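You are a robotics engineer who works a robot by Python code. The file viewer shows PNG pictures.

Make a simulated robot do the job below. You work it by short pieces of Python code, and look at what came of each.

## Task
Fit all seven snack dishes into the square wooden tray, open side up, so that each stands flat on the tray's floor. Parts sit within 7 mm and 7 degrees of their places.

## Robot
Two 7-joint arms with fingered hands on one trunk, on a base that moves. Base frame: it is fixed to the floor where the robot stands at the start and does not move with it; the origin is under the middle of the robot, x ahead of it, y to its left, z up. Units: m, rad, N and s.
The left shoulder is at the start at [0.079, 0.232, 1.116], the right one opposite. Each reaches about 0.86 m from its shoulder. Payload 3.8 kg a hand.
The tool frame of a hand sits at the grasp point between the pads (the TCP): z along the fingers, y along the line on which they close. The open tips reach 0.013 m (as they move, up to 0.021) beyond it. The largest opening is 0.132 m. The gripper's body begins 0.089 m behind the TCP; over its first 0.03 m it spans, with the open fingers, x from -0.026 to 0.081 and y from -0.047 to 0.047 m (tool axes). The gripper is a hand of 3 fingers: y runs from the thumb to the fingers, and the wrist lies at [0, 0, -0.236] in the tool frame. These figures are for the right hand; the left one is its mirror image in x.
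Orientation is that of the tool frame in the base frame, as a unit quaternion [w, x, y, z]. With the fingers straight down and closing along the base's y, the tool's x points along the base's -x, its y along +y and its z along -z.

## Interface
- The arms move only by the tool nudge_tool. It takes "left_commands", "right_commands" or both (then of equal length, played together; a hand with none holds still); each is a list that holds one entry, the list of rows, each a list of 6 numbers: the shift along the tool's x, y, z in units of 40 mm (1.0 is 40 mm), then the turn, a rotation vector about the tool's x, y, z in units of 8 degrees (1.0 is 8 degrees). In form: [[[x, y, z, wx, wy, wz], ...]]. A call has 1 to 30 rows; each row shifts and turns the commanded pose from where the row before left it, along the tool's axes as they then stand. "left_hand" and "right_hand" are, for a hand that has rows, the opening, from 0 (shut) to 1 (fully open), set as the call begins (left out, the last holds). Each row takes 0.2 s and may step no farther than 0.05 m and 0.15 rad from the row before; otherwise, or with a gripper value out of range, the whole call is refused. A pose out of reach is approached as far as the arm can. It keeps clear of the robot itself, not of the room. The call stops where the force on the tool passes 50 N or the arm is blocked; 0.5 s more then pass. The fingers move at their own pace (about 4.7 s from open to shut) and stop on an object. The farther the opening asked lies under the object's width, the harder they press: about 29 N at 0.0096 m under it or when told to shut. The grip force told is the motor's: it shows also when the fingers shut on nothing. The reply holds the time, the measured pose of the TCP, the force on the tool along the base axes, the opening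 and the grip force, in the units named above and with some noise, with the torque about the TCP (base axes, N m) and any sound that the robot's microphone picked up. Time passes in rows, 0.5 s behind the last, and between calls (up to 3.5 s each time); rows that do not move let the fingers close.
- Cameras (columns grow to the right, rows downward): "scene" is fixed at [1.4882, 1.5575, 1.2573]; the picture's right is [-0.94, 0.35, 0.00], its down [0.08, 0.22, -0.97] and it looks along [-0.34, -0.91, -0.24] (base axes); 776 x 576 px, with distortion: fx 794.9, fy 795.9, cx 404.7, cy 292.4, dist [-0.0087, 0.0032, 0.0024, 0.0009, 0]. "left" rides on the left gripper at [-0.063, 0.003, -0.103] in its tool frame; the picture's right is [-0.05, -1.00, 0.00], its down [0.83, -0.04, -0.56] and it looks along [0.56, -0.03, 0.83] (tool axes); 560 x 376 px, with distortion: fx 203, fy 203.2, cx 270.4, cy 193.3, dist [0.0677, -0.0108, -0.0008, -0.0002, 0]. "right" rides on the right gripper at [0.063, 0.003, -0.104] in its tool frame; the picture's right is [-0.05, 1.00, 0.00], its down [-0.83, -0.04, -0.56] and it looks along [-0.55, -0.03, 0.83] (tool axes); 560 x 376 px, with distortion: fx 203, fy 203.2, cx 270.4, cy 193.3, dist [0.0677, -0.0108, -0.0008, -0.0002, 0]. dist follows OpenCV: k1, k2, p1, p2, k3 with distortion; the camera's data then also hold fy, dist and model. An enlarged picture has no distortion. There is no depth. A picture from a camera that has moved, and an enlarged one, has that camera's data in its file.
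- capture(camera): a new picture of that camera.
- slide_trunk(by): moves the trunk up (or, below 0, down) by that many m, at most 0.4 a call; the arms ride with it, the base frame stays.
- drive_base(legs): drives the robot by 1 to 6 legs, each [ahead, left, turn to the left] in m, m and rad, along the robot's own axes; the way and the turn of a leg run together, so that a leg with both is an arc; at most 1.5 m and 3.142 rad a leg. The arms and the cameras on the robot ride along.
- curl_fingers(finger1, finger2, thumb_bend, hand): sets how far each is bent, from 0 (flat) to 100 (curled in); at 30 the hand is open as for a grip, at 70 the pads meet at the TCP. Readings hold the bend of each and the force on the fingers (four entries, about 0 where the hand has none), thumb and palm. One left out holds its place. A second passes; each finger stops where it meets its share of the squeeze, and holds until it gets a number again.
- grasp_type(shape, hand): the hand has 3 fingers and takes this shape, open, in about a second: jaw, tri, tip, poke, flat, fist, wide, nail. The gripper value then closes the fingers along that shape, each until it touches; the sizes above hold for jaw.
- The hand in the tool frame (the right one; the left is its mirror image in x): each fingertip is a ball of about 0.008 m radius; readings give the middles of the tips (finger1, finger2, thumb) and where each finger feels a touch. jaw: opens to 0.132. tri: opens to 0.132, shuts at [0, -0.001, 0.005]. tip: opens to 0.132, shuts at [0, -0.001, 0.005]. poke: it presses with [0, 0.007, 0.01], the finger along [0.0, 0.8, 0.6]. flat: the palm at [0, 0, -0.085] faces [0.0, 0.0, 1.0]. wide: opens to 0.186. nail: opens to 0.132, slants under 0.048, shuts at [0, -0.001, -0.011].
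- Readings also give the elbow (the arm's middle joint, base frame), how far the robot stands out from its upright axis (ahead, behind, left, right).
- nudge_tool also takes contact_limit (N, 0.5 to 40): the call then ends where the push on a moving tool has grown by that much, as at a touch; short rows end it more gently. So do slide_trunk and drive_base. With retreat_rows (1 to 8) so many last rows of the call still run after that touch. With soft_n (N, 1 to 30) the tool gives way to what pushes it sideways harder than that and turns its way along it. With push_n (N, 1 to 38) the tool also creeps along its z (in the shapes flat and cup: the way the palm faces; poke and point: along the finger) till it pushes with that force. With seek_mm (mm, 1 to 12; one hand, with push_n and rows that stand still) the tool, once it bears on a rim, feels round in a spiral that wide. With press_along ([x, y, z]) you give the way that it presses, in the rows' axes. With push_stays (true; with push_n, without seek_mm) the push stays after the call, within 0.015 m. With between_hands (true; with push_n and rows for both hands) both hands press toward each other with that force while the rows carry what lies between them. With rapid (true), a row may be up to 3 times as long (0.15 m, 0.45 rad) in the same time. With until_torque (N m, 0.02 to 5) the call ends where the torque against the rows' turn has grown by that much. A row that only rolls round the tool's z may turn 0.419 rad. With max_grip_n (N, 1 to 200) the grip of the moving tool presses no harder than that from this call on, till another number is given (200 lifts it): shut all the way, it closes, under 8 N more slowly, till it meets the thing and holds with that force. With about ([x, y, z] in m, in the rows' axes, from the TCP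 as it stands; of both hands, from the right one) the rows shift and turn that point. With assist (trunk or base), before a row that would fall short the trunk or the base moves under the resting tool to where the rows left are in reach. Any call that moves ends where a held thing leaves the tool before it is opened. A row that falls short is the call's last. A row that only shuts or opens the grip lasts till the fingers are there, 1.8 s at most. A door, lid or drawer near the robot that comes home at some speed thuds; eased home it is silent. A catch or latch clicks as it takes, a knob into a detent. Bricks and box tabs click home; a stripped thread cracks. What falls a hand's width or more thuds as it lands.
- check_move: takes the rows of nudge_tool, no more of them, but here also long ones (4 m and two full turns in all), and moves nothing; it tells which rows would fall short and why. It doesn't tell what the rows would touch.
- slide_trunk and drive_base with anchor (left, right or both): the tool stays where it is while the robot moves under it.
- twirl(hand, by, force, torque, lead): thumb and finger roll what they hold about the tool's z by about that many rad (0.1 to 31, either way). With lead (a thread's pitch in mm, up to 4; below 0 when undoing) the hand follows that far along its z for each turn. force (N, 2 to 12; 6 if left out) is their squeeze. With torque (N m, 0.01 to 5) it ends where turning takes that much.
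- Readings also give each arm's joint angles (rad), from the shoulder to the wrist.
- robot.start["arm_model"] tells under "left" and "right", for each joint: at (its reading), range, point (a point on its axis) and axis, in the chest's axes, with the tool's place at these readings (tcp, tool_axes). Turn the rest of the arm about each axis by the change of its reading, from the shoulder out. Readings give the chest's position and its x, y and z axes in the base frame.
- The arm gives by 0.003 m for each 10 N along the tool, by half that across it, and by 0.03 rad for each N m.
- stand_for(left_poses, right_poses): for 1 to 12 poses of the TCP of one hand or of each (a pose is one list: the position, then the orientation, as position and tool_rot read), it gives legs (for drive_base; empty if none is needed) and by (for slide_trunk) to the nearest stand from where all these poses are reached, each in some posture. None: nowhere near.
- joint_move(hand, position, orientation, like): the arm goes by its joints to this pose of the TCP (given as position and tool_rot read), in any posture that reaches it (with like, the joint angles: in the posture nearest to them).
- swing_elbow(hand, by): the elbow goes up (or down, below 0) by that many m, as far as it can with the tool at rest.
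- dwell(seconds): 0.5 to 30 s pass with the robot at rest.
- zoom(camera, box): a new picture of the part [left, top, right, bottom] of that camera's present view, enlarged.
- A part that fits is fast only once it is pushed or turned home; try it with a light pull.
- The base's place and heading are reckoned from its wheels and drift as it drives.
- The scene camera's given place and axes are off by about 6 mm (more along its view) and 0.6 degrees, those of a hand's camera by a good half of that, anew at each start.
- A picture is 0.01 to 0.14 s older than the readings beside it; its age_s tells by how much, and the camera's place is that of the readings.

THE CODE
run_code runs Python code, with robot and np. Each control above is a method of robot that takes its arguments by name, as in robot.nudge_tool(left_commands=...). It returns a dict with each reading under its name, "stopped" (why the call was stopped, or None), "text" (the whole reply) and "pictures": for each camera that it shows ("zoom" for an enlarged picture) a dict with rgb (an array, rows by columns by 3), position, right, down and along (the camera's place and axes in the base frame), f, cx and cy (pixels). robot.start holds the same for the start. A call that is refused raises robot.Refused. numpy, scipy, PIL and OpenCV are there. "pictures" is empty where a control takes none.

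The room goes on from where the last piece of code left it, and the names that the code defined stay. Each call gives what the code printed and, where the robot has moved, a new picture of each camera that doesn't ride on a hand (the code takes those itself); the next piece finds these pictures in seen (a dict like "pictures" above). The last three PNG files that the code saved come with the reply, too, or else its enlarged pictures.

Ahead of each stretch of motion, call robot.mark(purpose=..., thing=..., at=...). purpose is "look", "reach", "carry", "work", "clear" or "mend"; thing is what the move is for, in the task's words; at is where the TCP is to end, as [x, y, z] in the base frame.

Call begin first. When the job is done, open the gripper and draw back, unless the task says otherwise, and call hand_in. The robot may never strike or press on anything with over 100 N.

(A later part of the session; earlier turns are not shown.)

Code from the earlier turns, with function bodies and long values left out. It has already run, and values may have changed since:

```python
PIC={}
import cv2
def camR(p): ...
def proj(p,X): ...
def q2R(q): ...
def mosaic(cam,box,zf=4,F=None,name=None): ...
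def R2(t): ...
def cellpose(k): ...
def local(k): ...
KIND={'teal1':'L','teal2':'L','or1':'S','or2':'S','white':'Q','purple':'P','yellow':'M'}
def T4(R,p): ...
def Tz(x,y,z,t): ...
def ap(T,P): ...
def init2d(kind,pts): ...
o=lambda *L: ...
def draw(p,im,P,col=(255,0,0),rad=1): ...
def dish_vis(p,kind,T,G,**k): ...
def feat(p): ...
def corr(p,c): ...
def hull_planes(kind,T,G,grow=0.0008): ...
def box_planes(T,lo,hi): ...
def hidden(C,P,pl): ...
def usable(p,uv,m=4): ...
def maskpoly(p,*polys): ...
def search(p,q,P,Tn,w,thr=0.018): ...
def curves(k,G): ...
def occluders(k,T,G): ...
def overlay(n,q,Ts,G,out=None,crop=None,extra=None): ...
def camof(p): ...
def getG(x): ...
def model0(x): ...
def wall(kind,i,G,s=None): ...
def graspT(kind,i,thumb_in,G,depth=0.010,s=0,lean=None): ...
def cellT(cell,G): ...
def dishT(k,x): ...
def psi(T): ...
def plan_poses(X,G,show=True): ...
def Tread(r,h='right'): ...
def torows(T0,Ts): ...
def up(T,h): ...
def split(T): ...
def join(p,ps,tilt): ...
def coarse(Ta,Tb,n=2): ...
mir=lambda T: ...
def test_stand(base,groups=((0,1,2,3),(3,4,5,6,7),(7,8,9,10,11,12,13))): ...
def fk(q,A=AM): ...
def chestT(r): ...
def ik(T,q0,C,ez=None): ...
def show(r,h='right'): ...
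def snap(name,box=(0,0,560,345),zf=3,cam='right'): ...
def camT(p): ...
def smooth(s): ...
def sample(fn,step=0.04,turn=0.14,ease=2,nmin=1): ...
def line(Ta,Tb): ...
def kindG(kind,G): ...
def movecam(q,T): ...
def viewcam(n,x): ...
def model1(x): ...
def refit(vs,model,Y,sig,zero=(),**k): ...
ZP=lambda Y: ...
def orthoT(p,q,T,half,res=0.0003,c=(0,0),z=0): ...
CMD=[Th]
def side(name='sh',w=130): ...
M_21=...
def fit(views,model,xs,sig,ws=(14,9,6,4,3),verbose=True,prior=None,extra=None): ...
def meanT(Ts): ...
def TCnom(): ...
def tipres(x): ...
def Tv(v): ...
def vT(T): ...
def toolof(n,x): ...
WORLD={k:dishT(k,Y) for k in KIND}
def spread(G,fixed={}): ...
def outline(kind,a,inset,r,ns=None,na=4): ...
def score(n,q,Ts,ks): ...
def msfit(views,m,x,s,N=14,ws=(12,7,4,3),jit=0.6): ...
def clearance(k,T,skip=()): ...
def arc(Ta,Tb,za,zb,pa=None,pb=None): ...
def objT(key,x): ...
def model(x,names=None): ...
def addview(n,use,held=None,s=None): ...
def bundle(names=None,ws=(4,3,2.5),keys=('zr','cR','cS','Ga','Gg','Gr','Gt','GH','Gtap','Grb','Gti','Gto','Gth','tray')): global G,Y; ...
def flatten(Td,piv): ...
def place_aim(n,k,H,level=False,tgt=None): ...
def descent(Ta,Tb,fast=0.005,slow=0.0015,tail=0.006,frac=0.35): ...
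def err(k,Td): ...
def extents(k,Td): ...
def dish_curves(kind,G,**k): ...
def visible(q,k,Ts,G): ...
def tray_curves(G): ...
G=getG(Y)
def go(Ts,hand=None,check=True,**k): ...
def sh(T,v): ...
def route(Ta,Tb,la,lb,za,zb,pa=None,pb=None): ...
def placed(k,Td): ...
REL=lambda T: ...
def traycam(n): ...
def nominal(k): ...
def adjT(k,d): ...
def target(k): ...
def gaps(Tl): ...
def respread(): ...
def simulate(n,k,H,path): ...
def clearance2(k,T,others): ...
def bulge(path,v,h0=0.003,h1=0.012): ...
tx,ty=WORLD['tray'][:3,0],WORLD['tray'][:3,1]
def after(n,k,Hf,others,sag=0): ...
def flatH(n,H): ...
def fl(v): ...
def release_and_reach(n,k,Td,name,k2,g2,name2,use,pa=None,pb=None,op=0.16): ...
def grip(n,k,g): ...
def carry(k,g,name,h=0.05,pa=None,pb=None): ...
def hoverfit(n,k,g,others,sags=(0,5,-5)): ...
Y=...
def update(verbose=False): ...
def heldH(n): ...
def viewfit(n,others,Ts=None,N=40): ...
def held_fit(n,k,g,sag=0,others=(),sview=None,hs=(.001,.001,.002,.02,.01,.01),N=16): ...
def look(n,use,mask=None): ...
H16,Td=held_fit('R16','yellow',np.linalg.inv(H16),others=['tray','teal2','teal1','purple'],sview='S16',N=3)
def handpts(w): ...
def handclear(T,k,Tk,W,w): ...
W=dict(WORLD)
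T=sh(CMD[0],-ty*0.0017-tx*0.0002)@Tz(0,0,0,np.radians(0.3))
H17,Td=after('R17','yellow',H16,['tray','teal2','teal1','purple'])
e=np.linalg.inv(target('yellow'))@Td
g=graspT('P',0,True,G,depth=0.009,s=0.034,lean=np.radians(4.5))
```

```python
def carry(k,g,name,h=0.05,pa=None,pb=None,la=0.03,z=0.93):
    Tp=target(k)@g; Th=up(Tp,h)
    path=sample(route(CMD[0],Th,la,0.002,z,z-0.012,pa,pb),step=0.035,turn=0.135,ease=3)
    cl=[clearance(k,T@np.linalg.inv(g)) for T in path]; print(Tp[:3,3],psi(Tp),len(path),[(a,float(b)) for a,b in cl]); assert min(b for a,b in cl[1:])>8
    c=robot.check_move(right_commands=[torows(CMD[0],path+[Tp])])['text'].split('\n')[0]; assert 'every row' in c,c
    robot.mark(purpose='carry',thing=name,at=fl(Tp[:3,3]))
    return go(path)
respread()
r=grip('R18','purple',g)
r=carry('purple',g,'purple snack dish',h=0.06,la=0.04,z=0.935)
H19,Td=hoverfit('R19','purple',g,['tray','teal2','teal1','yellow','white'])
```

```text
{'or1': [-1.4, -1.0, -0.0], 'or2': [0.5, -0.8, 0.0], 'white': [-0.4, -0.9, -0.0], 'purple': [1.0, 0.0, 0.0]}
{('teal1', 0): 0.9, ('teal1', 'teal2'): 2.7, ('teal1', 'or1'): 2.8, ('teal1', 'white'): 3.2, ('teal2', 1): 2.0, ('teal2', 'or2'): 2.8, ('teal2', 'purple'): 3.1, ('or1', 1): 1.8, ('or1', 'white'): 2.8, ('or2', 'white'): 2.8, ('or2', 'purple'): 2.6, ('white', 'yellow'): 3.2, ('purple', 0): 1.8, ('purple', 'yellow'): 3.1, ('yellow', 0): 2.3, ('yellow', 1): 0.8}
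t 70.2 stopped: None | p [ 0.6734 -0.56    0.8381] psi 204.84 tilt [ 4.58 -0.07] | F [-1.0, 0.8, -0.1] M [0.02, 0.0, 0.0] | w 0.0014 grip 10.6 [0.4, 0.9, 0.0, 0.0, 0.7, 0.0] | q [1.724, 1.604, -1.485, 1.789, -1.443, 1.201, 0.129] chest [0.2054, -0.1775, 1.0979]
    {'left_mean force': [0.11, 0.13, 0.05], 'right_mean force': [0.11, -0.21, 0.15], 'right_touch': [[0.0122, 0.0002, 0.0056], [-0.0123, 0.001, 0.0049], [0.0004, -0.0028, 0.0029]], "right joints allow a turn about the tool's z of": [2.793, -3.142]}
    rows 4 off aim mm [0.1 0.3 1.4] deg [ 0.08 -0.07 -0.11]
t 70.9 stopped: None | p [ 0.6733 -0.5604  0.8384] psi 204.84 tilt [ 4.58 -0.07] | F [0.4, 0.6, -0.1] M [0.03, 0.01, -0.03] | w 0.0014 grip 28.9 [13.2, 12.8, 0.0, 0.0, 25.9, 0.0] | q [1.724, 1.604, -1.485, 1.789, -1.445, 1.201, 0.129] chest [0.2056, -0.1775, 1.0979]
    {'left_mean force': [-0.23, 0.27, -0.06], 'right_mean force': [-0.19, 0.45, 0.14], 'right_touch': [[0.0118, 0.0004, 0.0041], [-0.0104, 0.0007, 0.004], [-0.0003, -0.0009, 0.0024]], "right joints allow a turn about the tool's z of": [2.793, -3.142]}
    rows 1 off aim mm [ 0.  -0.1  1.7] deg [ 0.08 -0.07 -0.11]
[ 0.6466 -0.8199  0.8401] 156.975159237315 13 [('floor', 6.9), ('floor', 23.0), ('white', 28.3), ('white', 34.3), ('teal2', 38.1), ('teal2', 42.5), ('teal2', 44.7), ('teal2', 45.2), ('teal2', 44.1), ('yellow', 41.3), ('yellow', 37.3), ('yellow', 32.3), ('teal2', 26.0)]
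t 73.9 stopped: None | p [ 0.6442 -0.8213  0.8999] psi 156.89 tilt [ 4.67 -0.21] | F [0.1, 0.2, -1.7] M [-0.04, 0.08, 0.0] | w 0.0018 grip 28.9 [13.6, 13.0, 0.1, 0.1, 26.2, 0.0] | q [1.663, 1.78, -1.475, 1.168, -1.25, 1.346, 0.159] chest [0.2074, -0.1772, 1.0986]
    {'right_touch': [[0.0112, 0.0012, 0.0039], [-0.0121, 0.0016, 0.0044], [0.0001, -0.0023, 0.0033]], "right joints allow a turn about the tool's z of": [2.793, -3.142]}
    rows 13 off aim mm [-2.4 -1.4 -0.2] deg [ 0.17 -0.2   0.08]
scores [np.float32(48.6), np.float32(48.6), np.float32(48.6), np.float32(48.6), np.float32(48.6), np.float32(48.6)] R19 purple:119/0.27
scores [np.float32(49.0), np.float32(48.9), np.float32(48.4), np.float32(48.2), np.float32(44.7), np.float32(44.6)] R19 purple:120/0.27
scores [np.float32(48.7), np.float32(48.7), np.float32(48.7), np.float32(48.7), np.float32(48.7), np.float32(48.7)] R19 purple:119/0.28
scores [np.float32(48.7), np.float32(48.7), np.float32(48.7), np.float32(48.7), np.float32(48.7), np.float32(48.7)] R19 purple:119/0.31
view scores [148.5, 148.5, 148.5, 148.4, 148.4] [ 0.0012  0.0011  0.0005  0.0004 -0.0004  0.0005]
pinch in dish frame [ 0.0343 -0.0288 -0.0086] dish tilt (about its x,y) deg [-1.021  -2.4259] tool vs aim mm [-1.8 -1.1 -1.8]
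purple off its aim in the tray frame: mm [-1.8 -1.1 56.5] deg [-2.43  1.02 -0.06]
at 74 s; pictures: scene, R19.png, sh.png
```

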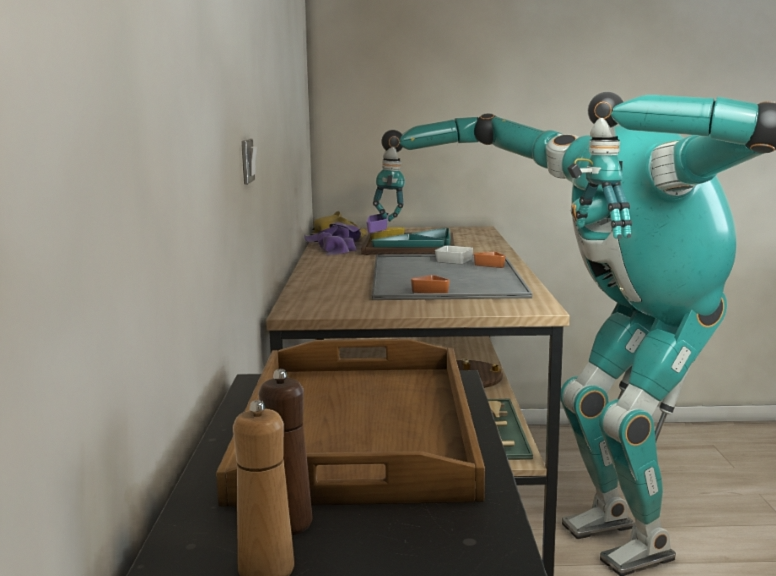

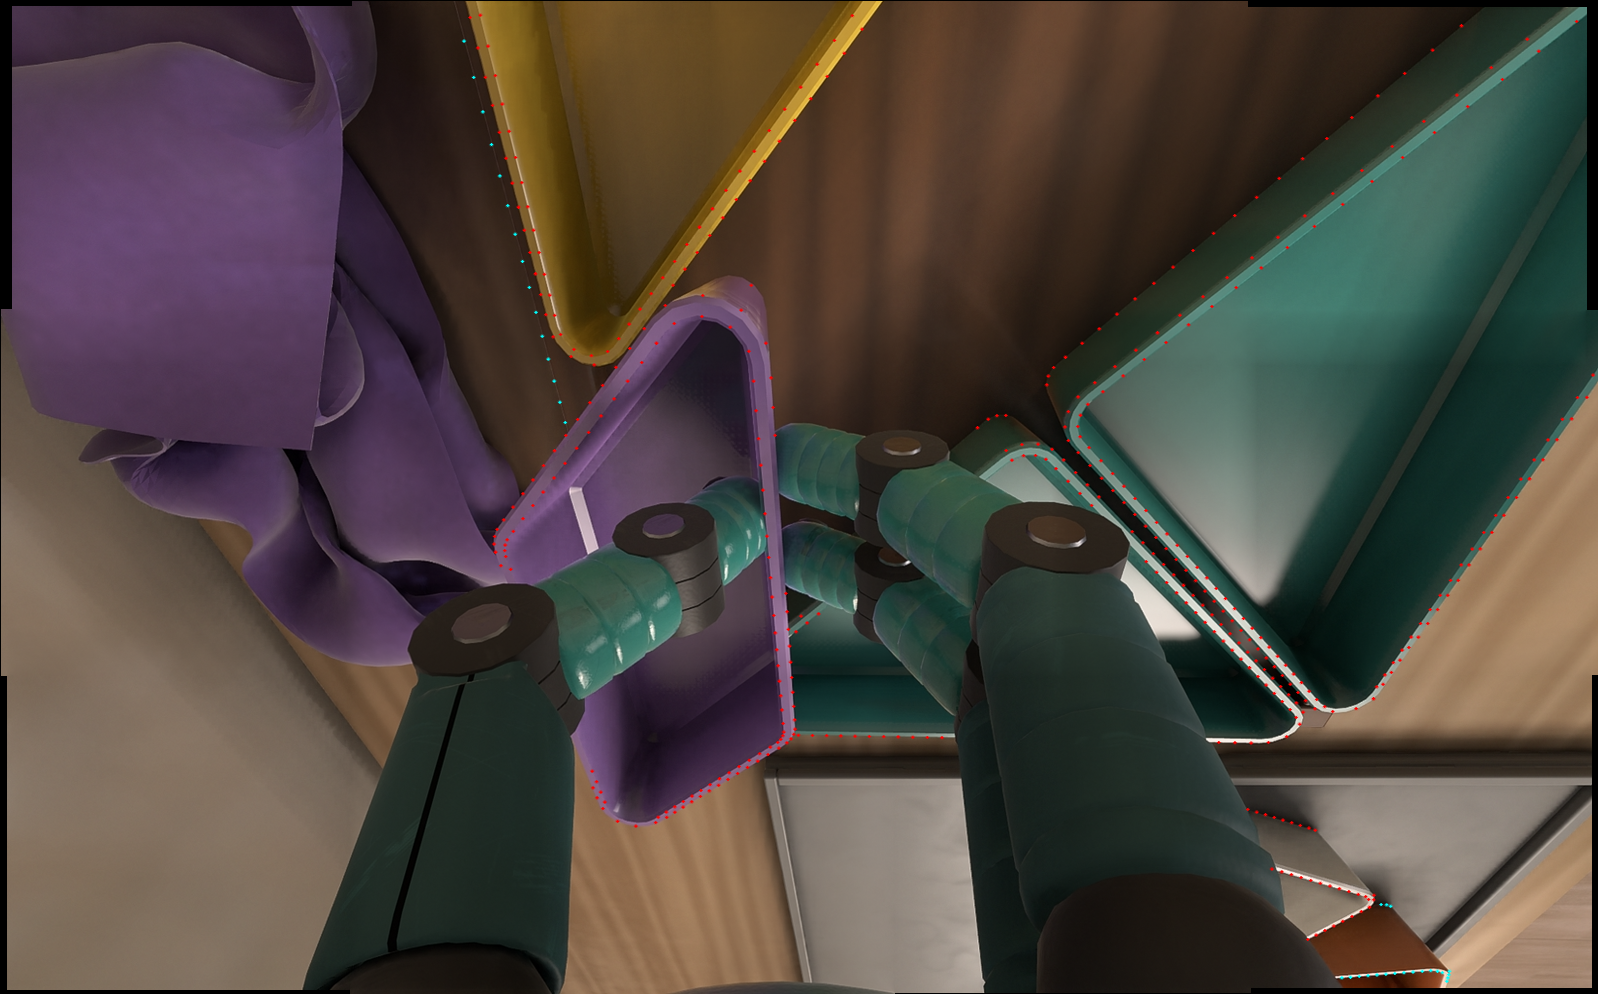

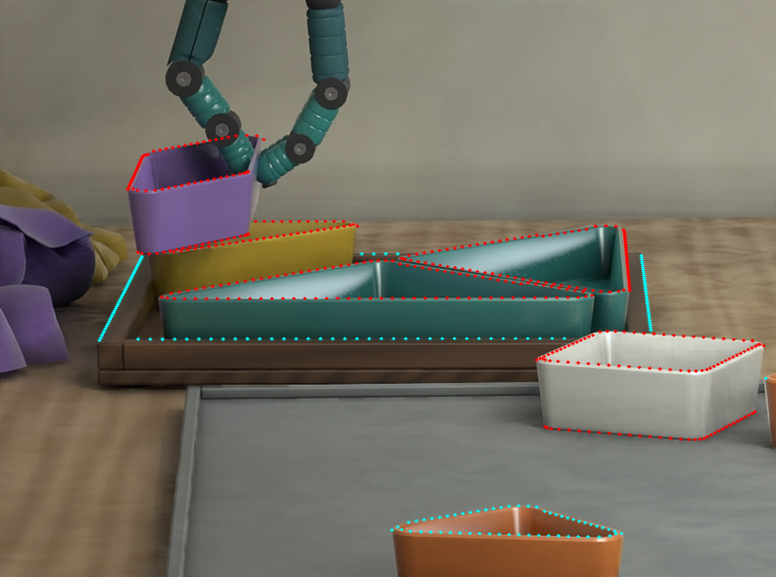

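```python
update()
def lower(n,k,name,bul=(0,0,0),h=0.008,exp=(-0.0003,0.0008,0)):
    H=heldH(n); Tp=place_aim(n,k,H,level=True)
    path=descent(CMD[0],sh(up(Tp,h),np.asarray(bul,float)),slow=0.003,tail=0.003); simulate(n,k,H,path)
    dev=toolof(n,Y)[:3,3]-CMD[0][:3,3]; c=0.5*(dev-np.array(exp))*[1,1,0]
    path=descent(CMD[0],sh(up(Tp,h),np.asarray(bul,float)+c),slow=0.003,tail=0.003)
    robot.mark(purpose='carry',thing=name,at=fl(Tp[:3,3]))
    return go(path,contact_limit=4)
r=lower('R19','purple','purple snack dish',bul=-tx*0.001-ty*0.001)
H20,Td=after('R20','purple',heldH('R19'),['tray','teal2','teal1','yellow','white'])
```

```text
R17 yellow:114/0.28 tray:39/0.64 teal2:58/0.42 teal1:43/0.36 purple:9/1.55
R18 purple:136/0.21 white:54/0.14 or1:6/0.22
R19 purple:119/0.29 tray:15/0.78 teal2:81/0.29 teal1:158/0.29 yellow:65/0.14 white:30/0.31
S19 purple:70/0.46 tray:113/0.29 teal1:97/0.35 teal2:95/0.26 yellow:40/0.53
zr 0.8415 [0.0005]
zp 0.8444 [0.0005]
cR [ 0.      0.001  -0.0037 -0.0008 -0.0045  0.0053] [0.0002 0.0003 0.0004 0.0004 0.0005 0.0006]
Ga 0.065 [0.0001]
Gg 0.001 [0.0001]
Gti 0.1293 [0.0001]
tray [ 0.584  -0.7917  0.8241 -0.4023] [0.0003 0.0003 0.0005 0.0008]
teal1 from its cell mm [-1.6 -0.9] deg -0.12
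teal2 from its cell mm [-0.1 -0.2] deg 0.41
yellow from its cell mm [ 0.5 -2.1] deg -0.02
{'or1': [-1.1, -1.1, -0.0], 'or2': [0.7, -0.9, 0.1], 'white': [-0.1, -1.1, 0.0], 'purple': [1.1, -0.1, 0.0]}
{('teal1', 0): 1.0, ('teal1', 'teal2'): 2.7, ('teal1', 'or1'): 2.7, ('teal1', 'white'): 3.2, ('teal2', 1): 2.4, ('teal2', 'or2'): 2.7, ('teal2', 'purple'): 3.0, ('or1', 1): 1.7, ('or1', 'white'): 2.7, ('or2', 'white'): 2.7, ('or2', 'purple'): 2.5, ('white', 'yellow'): 3.2, ('purple', 0): 1.7, ('purple', 'yellow'): 3.0, ('yellow', 0): 2.3, ('yellow', 1): 0.7}
move mm [  2.2   0.5 -58.3] turn deg [ 1.14 -2.26  0.16]
height, rail, dishes [(46, 35.1, 15.8), (41, 32.9, 13.1), (36, 30.4, 10.2), (31, 26.3, 6.2), (27, 21.6, 6.8), (22, 16.8, 6.7), (17, 12.1, 6.1), (12, 7.4, 5.5), (8, 4.1, 5.0), (3, 3.9, 4.4), (0, 3.5, 4.0)]
t 76.6 stopped: None | p [ 0.6472 -0.8217  0.8497] psi 156.69 tilt [ 5.74 -2.26] | F [-0.4, 0.8, -1.9] M [-0.01, 0.08, -0.01] | w 0.0017 grip 29.0 [13.7, 12.8, 0.0, 0.0, 26.3, 0.1] | q [1.663, 1.754, -1.648, 1.166, -1.134, 1.162, 0.113] chest [0.2053, -0.177, 1.0984]
    {'right_touch': [[0.0113, 0.0009, 0.0037], [-0.0122, 0.0013, 0.0041], [0.0007, -0.0026, 0.0033]], "right joints allow a turn about the tool's z of": [2.793, -3.142]}
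    rows 11 off aim mm [ 0.3 -0.5 -0.1] deg [0.11 0.03 0.09]
scores [np.float32(48.9), np.float32(48.9), np.float32(48.9), np.float32(48.9), np.float32(48.9), np.float32(48.9)] R20 purple:118/0.32
view scores [126.8, 126.8, 126.8, 126.8, 126.8] [-0.0001  0.      0.0006 -0.0003 -0.0002  0.0014]
pinch in dish frame [ 0.0343 -0.0287 -0.0088] dish tilt (about its x,y) deg [ 0.2275 -0.2114] tool vs aim mm [ 0.3 -0.6 -0.7]
purple off its aim in the tray frame: mm [ 0.5 -0.9  9.5] deg [-0.21 -0.23 -0.11]
   rim min [ 67.5 -47.8  28.3] max [130.8 110.8  28.7]
   bottom min [ 71.8 -43.6  -3.7] max [126.8 106.3  -3.3]
at 77 s; pictures: scene, R20.png, sh.png
```

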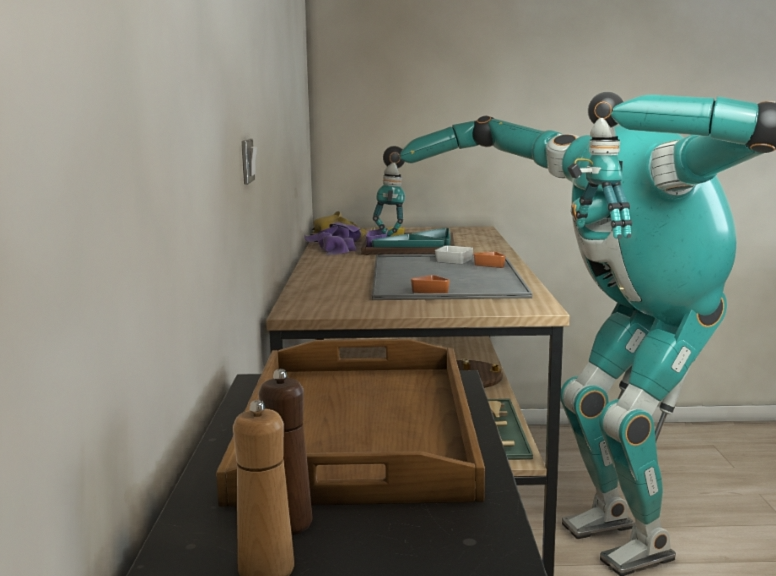

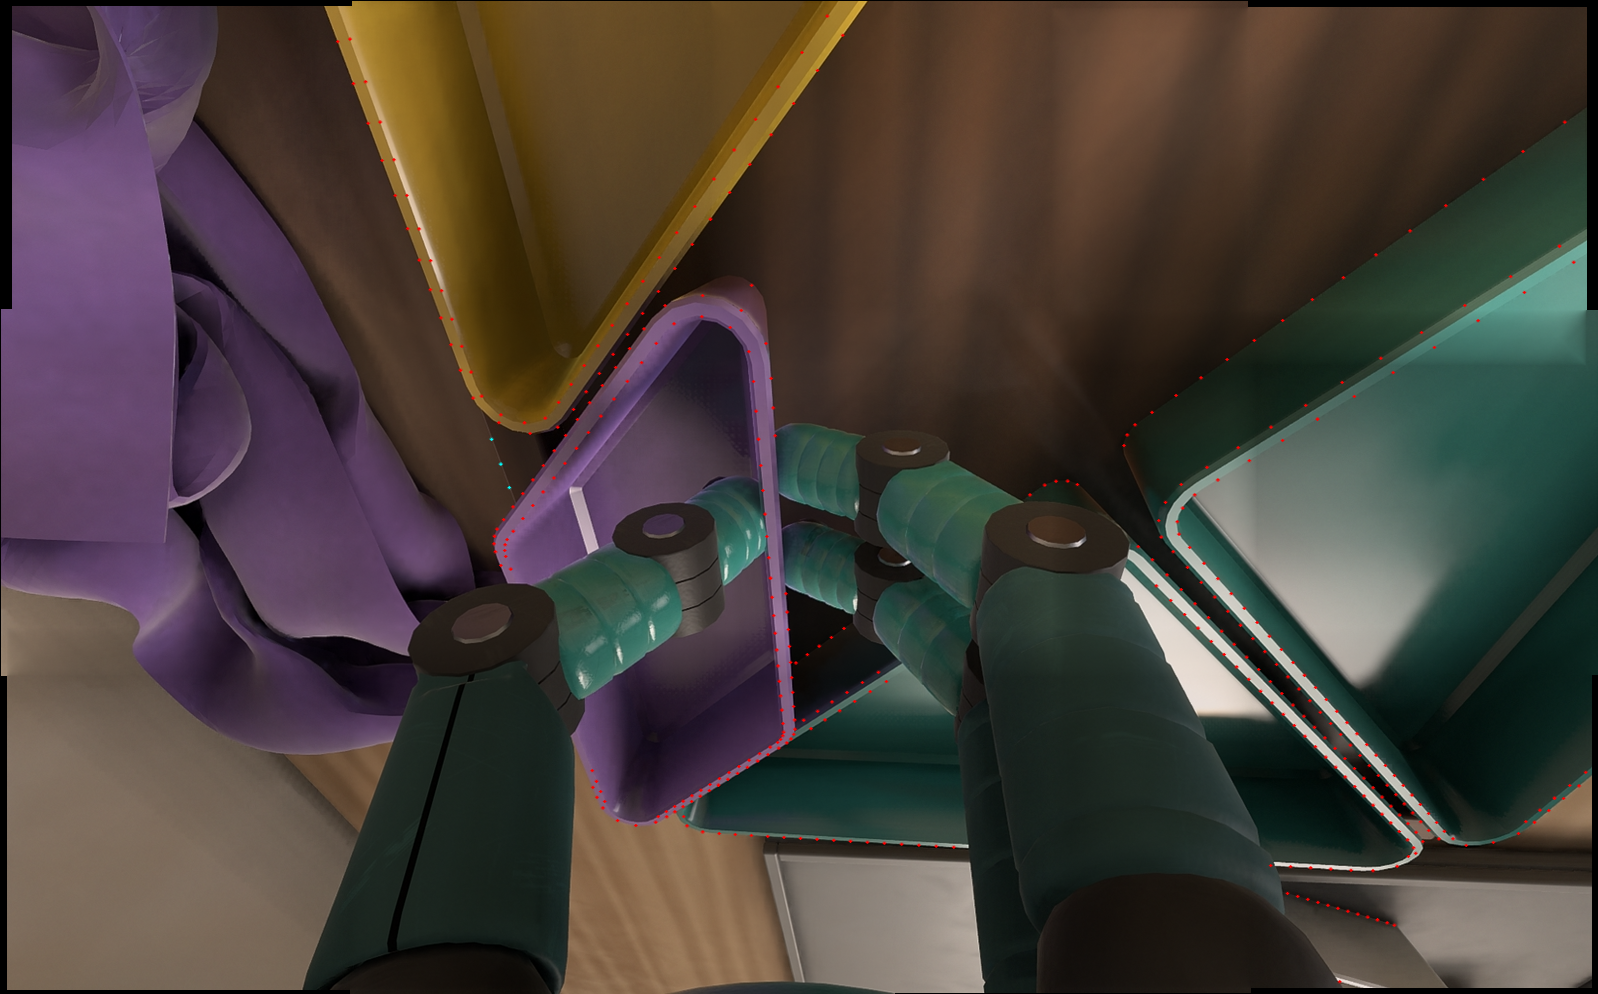

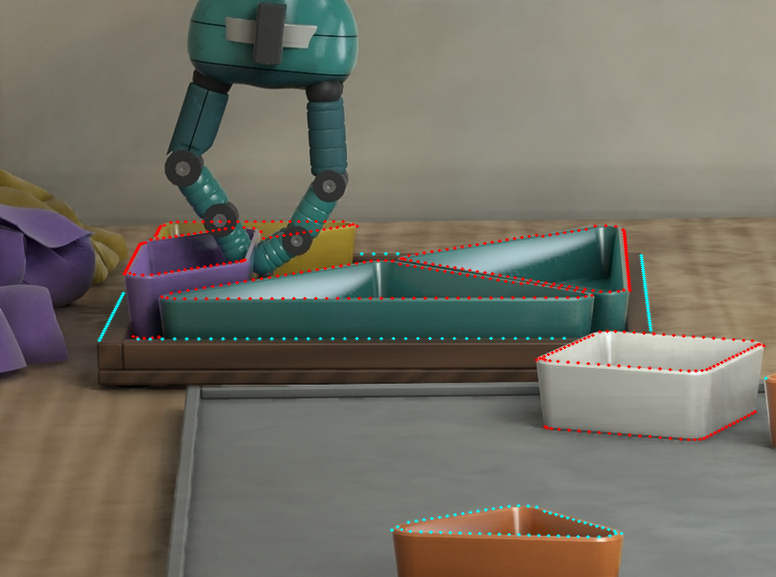

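```python
def finish(n,k,H,name,gain=0.7,extra=0.0003):
    Tp=place_aim(n,k,H); Tp[:2,3]=CMD[0][:2,3]+gain*(Tp[:2,3]-CMD[0][:2,3]); Tp=up(Tp,-extra)
    robot.mark(purpose='carry',thing=name,at=fl(Tp[:3,3]))
    return go(descent(CMD[0],Tp,fast=0.003,slow=0.0015,tail=0.003,frac=0.6),contact_limit=5)
r=finish('R20','purple',H20,'purple snack dish',gain=0.5)
H21,Td=after('R21','purple',H20,['tray','teal2','teal1','yellow'])
e=vT(np.linalg.inv(target('purple'))@Td); assert np.linalg.norm(e[:3])<0.0016 and np.linalg.norm(e[3:])<0.02
g=graspT('S',2,True,G,depth=0.009,s=0.0,lean=np.radians(3.5))
r=release_and_reach('R21','purple',Td,'purple snack dish','or2',g,'small orange snack dish',['purple','tray','teal2','teal1','yellow'],op=0.125)
look('R22',['or2','or1','white']); side()
```

```text
move mm [-0.1  1.  -9.5] turn deg [-0.23 -0.22 -0.08]
t 77.9 stopped: None | p [ 0.6466 -0.8203  0.8408] psi 156.91 tilt [ 5.62 -2.47] | F [0.6, -0.6, -0.9] M [-0.03, 0.04, 0.0] | w 0.001 grip 28.9 [13.6, 12.6, 0.0, 0.0, 26.1, 0.0] | q [1.642, 1.744, -1.649, 1.161, -1.119, 1.143, 0.101] chest [0.2053, -0.1769, 1.0984]
    {'right_touch': [[0.0106, 0.0009, 0.0037], [-0.0127, 0.0014, 0.0037], [0.0005, -0.0021, 0.0028]], "right joints allow a turn about the tool's z of": [2.793, -3.142]}
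    rows 5 off aim mm [-0.2  0.4  0.8] deg [ 0.22  0.01 -0.03]
scores [np.float32(50.1), np.float32(50.0), np.float32(50.0), np.float32(50.0), np.float32(50.0), np.float32(50.0)] R21 purple:121/0.31
view scores [127.8, 127.8, 127.7, 127.7, 127.7] [ 0.001   0.0005  0.0005 -0.0014 -0.0002  0.0013]
pinch in dish frame [ 0.0343 -0.0288 -0.0087] dish tilt (about its x,y) deg [-0.1142  0.0536] tool vs aim mm [ 0.3  0.1 -0.2]
purple off its aim in the tray frame: mm [-0.2  0.3  0.1] deg [0.05 0.11 0.33]
   rim min [ 66.7 -46.6  19. ] max [130.  112.2  19.2]
   bottom min [ 70.8 -42.3 -13. ] max [125.9 107.9 -12.8]
t 79.7 stopped: None | p [ 0.648  -0.8212  0.8416] psi 157.00 tilt [ 5.68 -2.56] | F [0.4, 0.5, -0.1] M [0.02, 0.0, 0.03] | w 0.0171 grip 0.0 [0.0, 0.1, 0.0, 0.0, 0.0, 0.0] | q [1.642, 1.747, -1.648, 1.161, -1.119, 1.145, 0.099] chest [0.2053, -0.1769, 1.0984]
    {"right joints allow a turn about the tool's z of": [2.793, -3.142]}
    rows 3 off aim mm [ 1.2 -0.5  0.4] deg [ 0.28 -0.09 -0.13]
t 84.8 stopped: None | p [ 0.7791 -0.1933  0.8374] psi 284.03 tilt [3.68 0.11] | F [0.1, 0.3, -0.3] M [-0.03, -0.03, -0.02] | w 0.0227 grip 0.0 [0.0, 0.1, 0.1, 0.0, 0.1, 0.0] | q [1.95, 0.548, -1.431, 1.042, -1.442, 1.415, -0.911] chest [0.2052, -0.1768, 1.0984]
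    {"right joints allow a turn about the tool's z of": [4.014, -2.094]}
    rows 23 off aim mm [1.3 0.1 0.3] deg [0.18 0.11 0.02]
view scores [42.6, 42.6, 42.6, 42.6, 42.6] [ 0.0002 -0.0003  0.0008  0.0008 -0.0002 -0.0015]
tool vs aim [ 0.0012 -0.0016  0.0003  0.0017  0.0019  0.0009]
at 85 s; pictures: scene, R21.png, R22.png, sh.png
```

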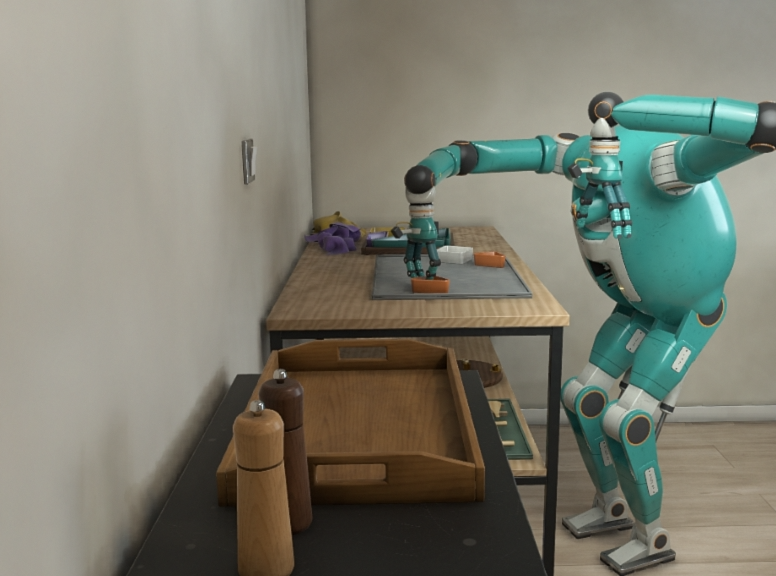

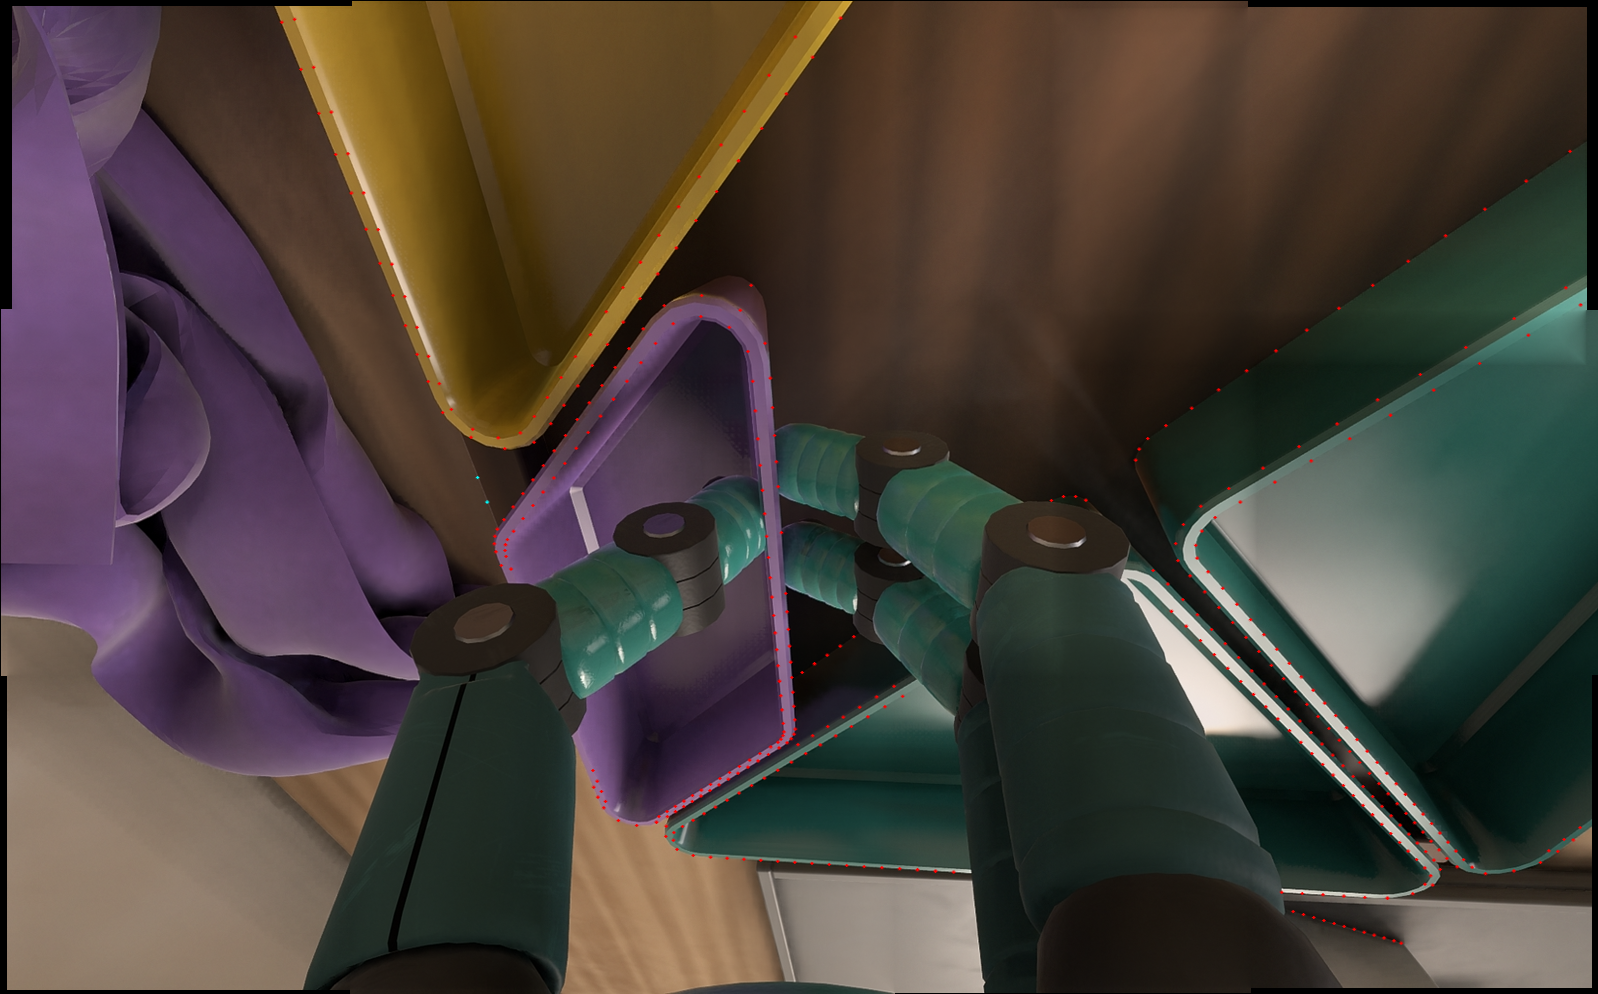

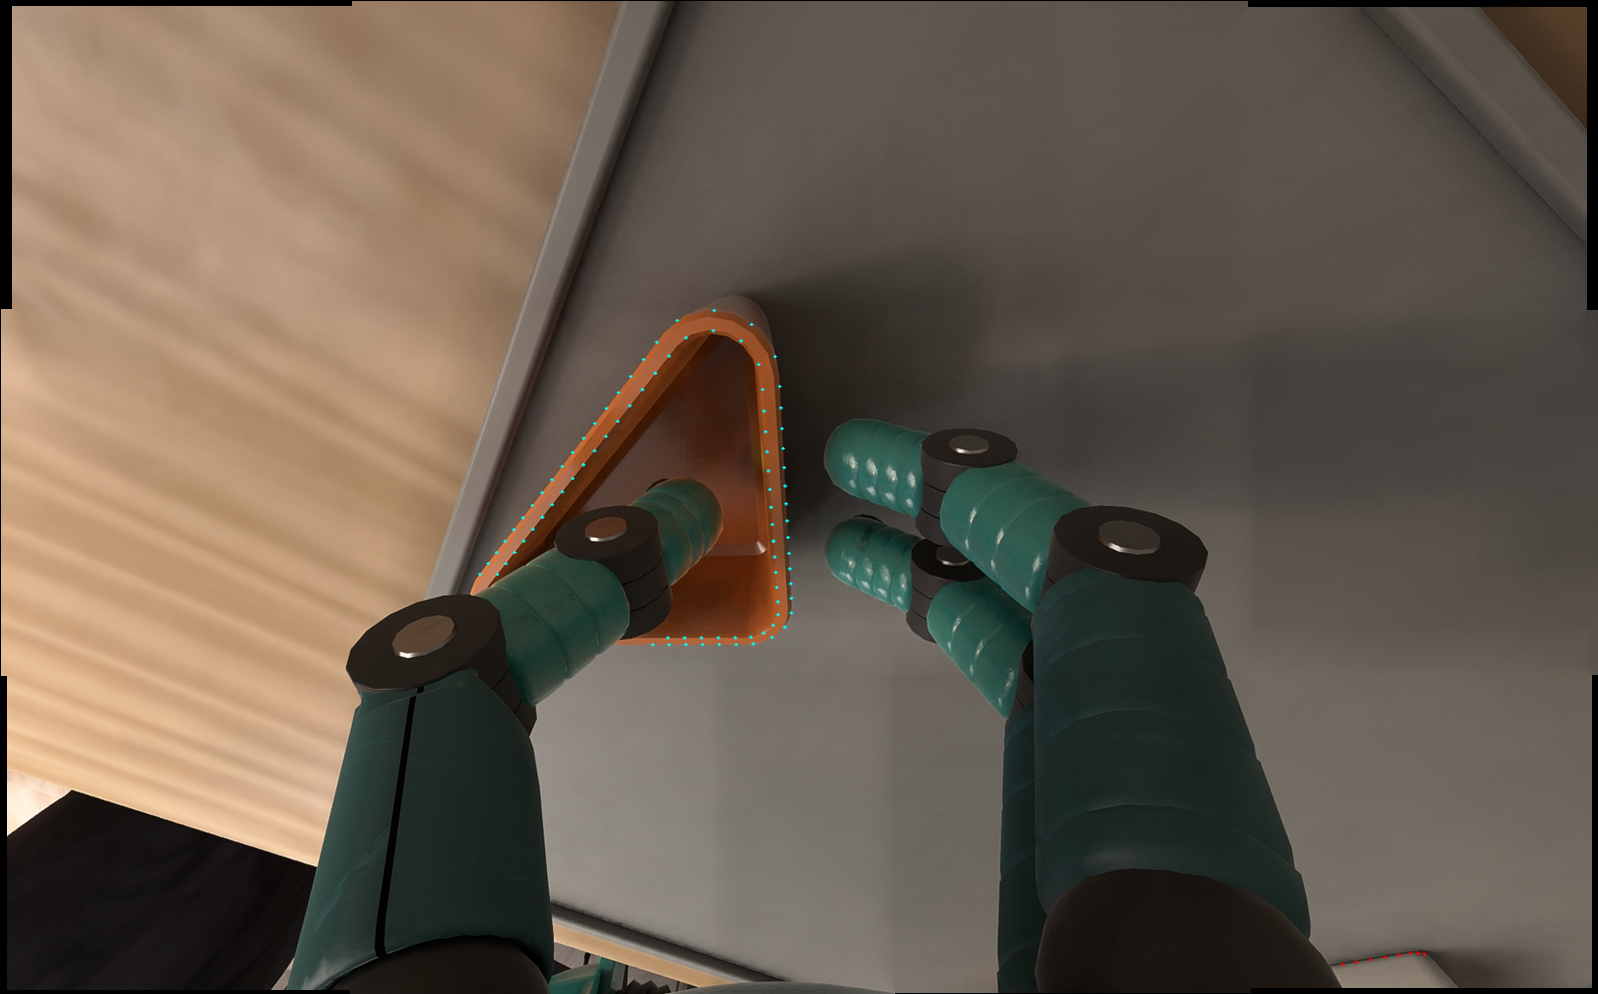

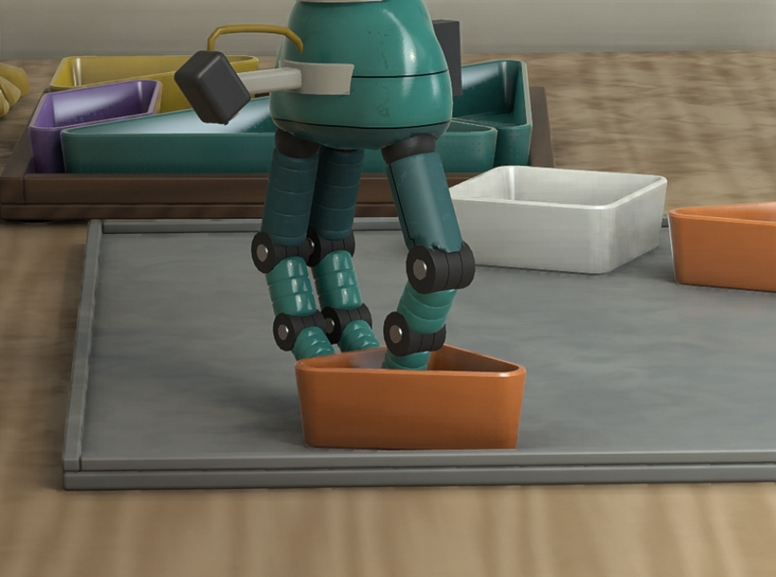

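```python
def grip(n,k,g):
    d=vT(np.linalg.inv(toolof(n,Y))@WORLD[k]@g); T=CMD[0]@Tv(np.r_[0,d[1]*0.7,d[2]*0.5,0,0,d[5]])
    r=go([T]*5,hand=0.0)
    if r['right_gripper_force']<20 or min(r['right_finger forces'][:2])<5: r=go([T],hand=0.0)
    assert r['right_gripper_force']>20 and min(r['right_finger forces'][:2])>5
    return r
respread()
r=grip('R22','or2',g)
r=carry('or2',g,'small orange snack dish',h=0.048,z=0.92)
H23,Td=hoverfit('R23','or2',g,['tray','teal2','teal1','yellow','purple'])
```

```text
{'or1': [-1.1, -1.1, -0.0], 'or2': [0.6, -0.9, 0.1], 'white': [-0.1, -1.1, 0.0]}
{('teal1', 0): 1.0, ('teal1', 'teal2'): 2.7, ('teal1', 'or1'): 2.7, ('teal1', 'white'): 3.2, ('teal2', 1): 2.4, ('teal2', 'or2'): 2.7, ('teal2', 'purple'): 2.6, ('or1', 1): 1.7, ('or1', 'white'): 2.7, ('or2', 'white'): 2.7, ('or2', 'purple'): 2.5, ('white', 'yellow'): 3.2, ('purple', 0): 1.7, ('purple', 'yellow'): 3.2, ('yellow', 0): 2.3, ('yellow', 1): 0.7}
t 86.3 stopped: None | p [ 0.7779 -0.1952  0.8378] psi 284.03 tilt [3.68 0.11] | F [-0.5, 0.0, 0.2] M [0.0, -0.03, 0.01] | w 0.0005 grip 28.8 [4.0, 4.9, 0.0, 0.0, 8.8, 0.0] | q [1.948, 0.552, -1.431, 1.049, -1.443, 1.414, -0.908] chest [0.2053, -0.1769, 1.0983]
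    {'left_mean force': [-0.19, 0.22, 0.04], 'right_mean force': [0.03, -0.15, 0.34], 'right_touch': [[0.0121, 0.0007, 0.0053], [-0.011, 0.0001, 0.0048], [0.0004, -0.0029, 0.0043]], "right joints allow a turn about the tool's z of": [4.014, -2.094]}
    rows 5 off aim mm [-0.2 -0.7  0.6] deg [0.18 0.11 0.07]
t 86.8 stopped: None | p [ 0.7778 -0.1951  0.8374] psi 284.03 tilt [3.68 0.11] | F [0.3, 0.5, 0.0] M [-0.05, 0.0, 0.0] | w 0.001 grip 29.7 [12.6, 13.4, 0.1, 0.0, 25.8, 0.1] | q [1.948, 0.552, -1.431, 1.049, -1.443, 1.414, -0.908] chest [0.2053, -0.1768, 1.0983]
    {'left_mean force': [-0.16, 0.0, -0.12], 'right_mean force': [0.0, 0.25, -0.16], 'right_touch': [[0.0119, 0.0008, 0.0036], [-0.0111, 0.0007, 0.0054], [-0.0002, -0.0028, 0.0035]], "right joints allow a turn about the tool's z of": [4.014, -2.094]}
    rows 1 off aim mm [-0.3 -0.6  0.2] deg [0.18 0.11 0.07]
[ 0.5982 -0.8202  0.8401] 202.0628227521486 23 [('floor', 8.0), ('floor', 25.3), ('floor', 42.5), ('floor', 50.8), ('floor', 55.7), ('floor', 59.2), ('floor', 61.7), ('floor', 63.6), ('floor', 65.0), ('floor', 66.1), ('white', 63.3), ('white', 45.2), ('white', 41.3), ('white', 52.1), ('tray', 52.2), ('teal2', 30.1), ('teal2', 29.2), ('teal2', 28.0), ('teal2', 26.4), ('teal2', 24.2), ('teal2', 21.7), ('teal2', 18.8), ('teal2', 13.9)]
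t 92.4 stopped: None | p [ 0.6012 -0.8194  0.8879] psi 202.18 tilt [3.4  0.34] | F [0.3, 0.5, -1.4] M [0.01, 0.0, -0.01] | w 0.0009 grip 29.0 [12.0, 14.0, 0.0, 0.0, 26.1, 0.0] | q [1.559, 1.895, -1.459, 1.295, -1.162, 1.293, -0.658] chest [0.2053, -0.1769, 1.0984]
    {'right_touch': [[0.0124, 0.001, 0.0046], [-0.0111, 0.0004, 0.0046], [0.0002, -0.0023, 0.0032]], "right joints allow a turn about the tool's z of": [3.665, -2.269]}
    rows 23 off aim mm [ 3.   0.8 -0.2] deg [-0.1   0.33 -0.12]
scores [np.float32(34.5), np.float32(34.4), np.float32(34.2), np.float32(34.2), np.float32(34.1), np.float32(33.7)] R23 or2:77/0.24
scores [np.float32(34.2), np.float32(34.2), np.float32(33.7), np.float32(33.0), np.float32(33.0), np.float32(33.0)] R23 or2:75/0.38
scores [np.float32(33.5), np.float32(33.4), np.float32(33.4), np.float32(33.4), np.float32(33.4), np.float32(33.4)] R23 or2:75/0.32
scores [np.float32(34.9), np.float32(34.5), np.float32(34.5), np.float32(34.5), np.float32(34.5), np.float32(33.6)] R23 or2:77/0.18
view scores [189.0, 189.0, 189.0, 189.0, 188.6] [ 0.0008  0.0002  0.0002 -0.0006 -0.0003 -0.0008]
pinch in dish frame [-0.0194  0.0187 -0.01  ] dish tilt (about its x,y) deg [0.0481 1.408 ] tool vs aim mm [ 2.6  1.5 -1.2]
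or2 off its aim in the tray frame: mm [ 1.6  2.  47.9] deg [-1.41  0.07 -1.71]
at 92 s; pictures: scene, R23.png, sh.png
```

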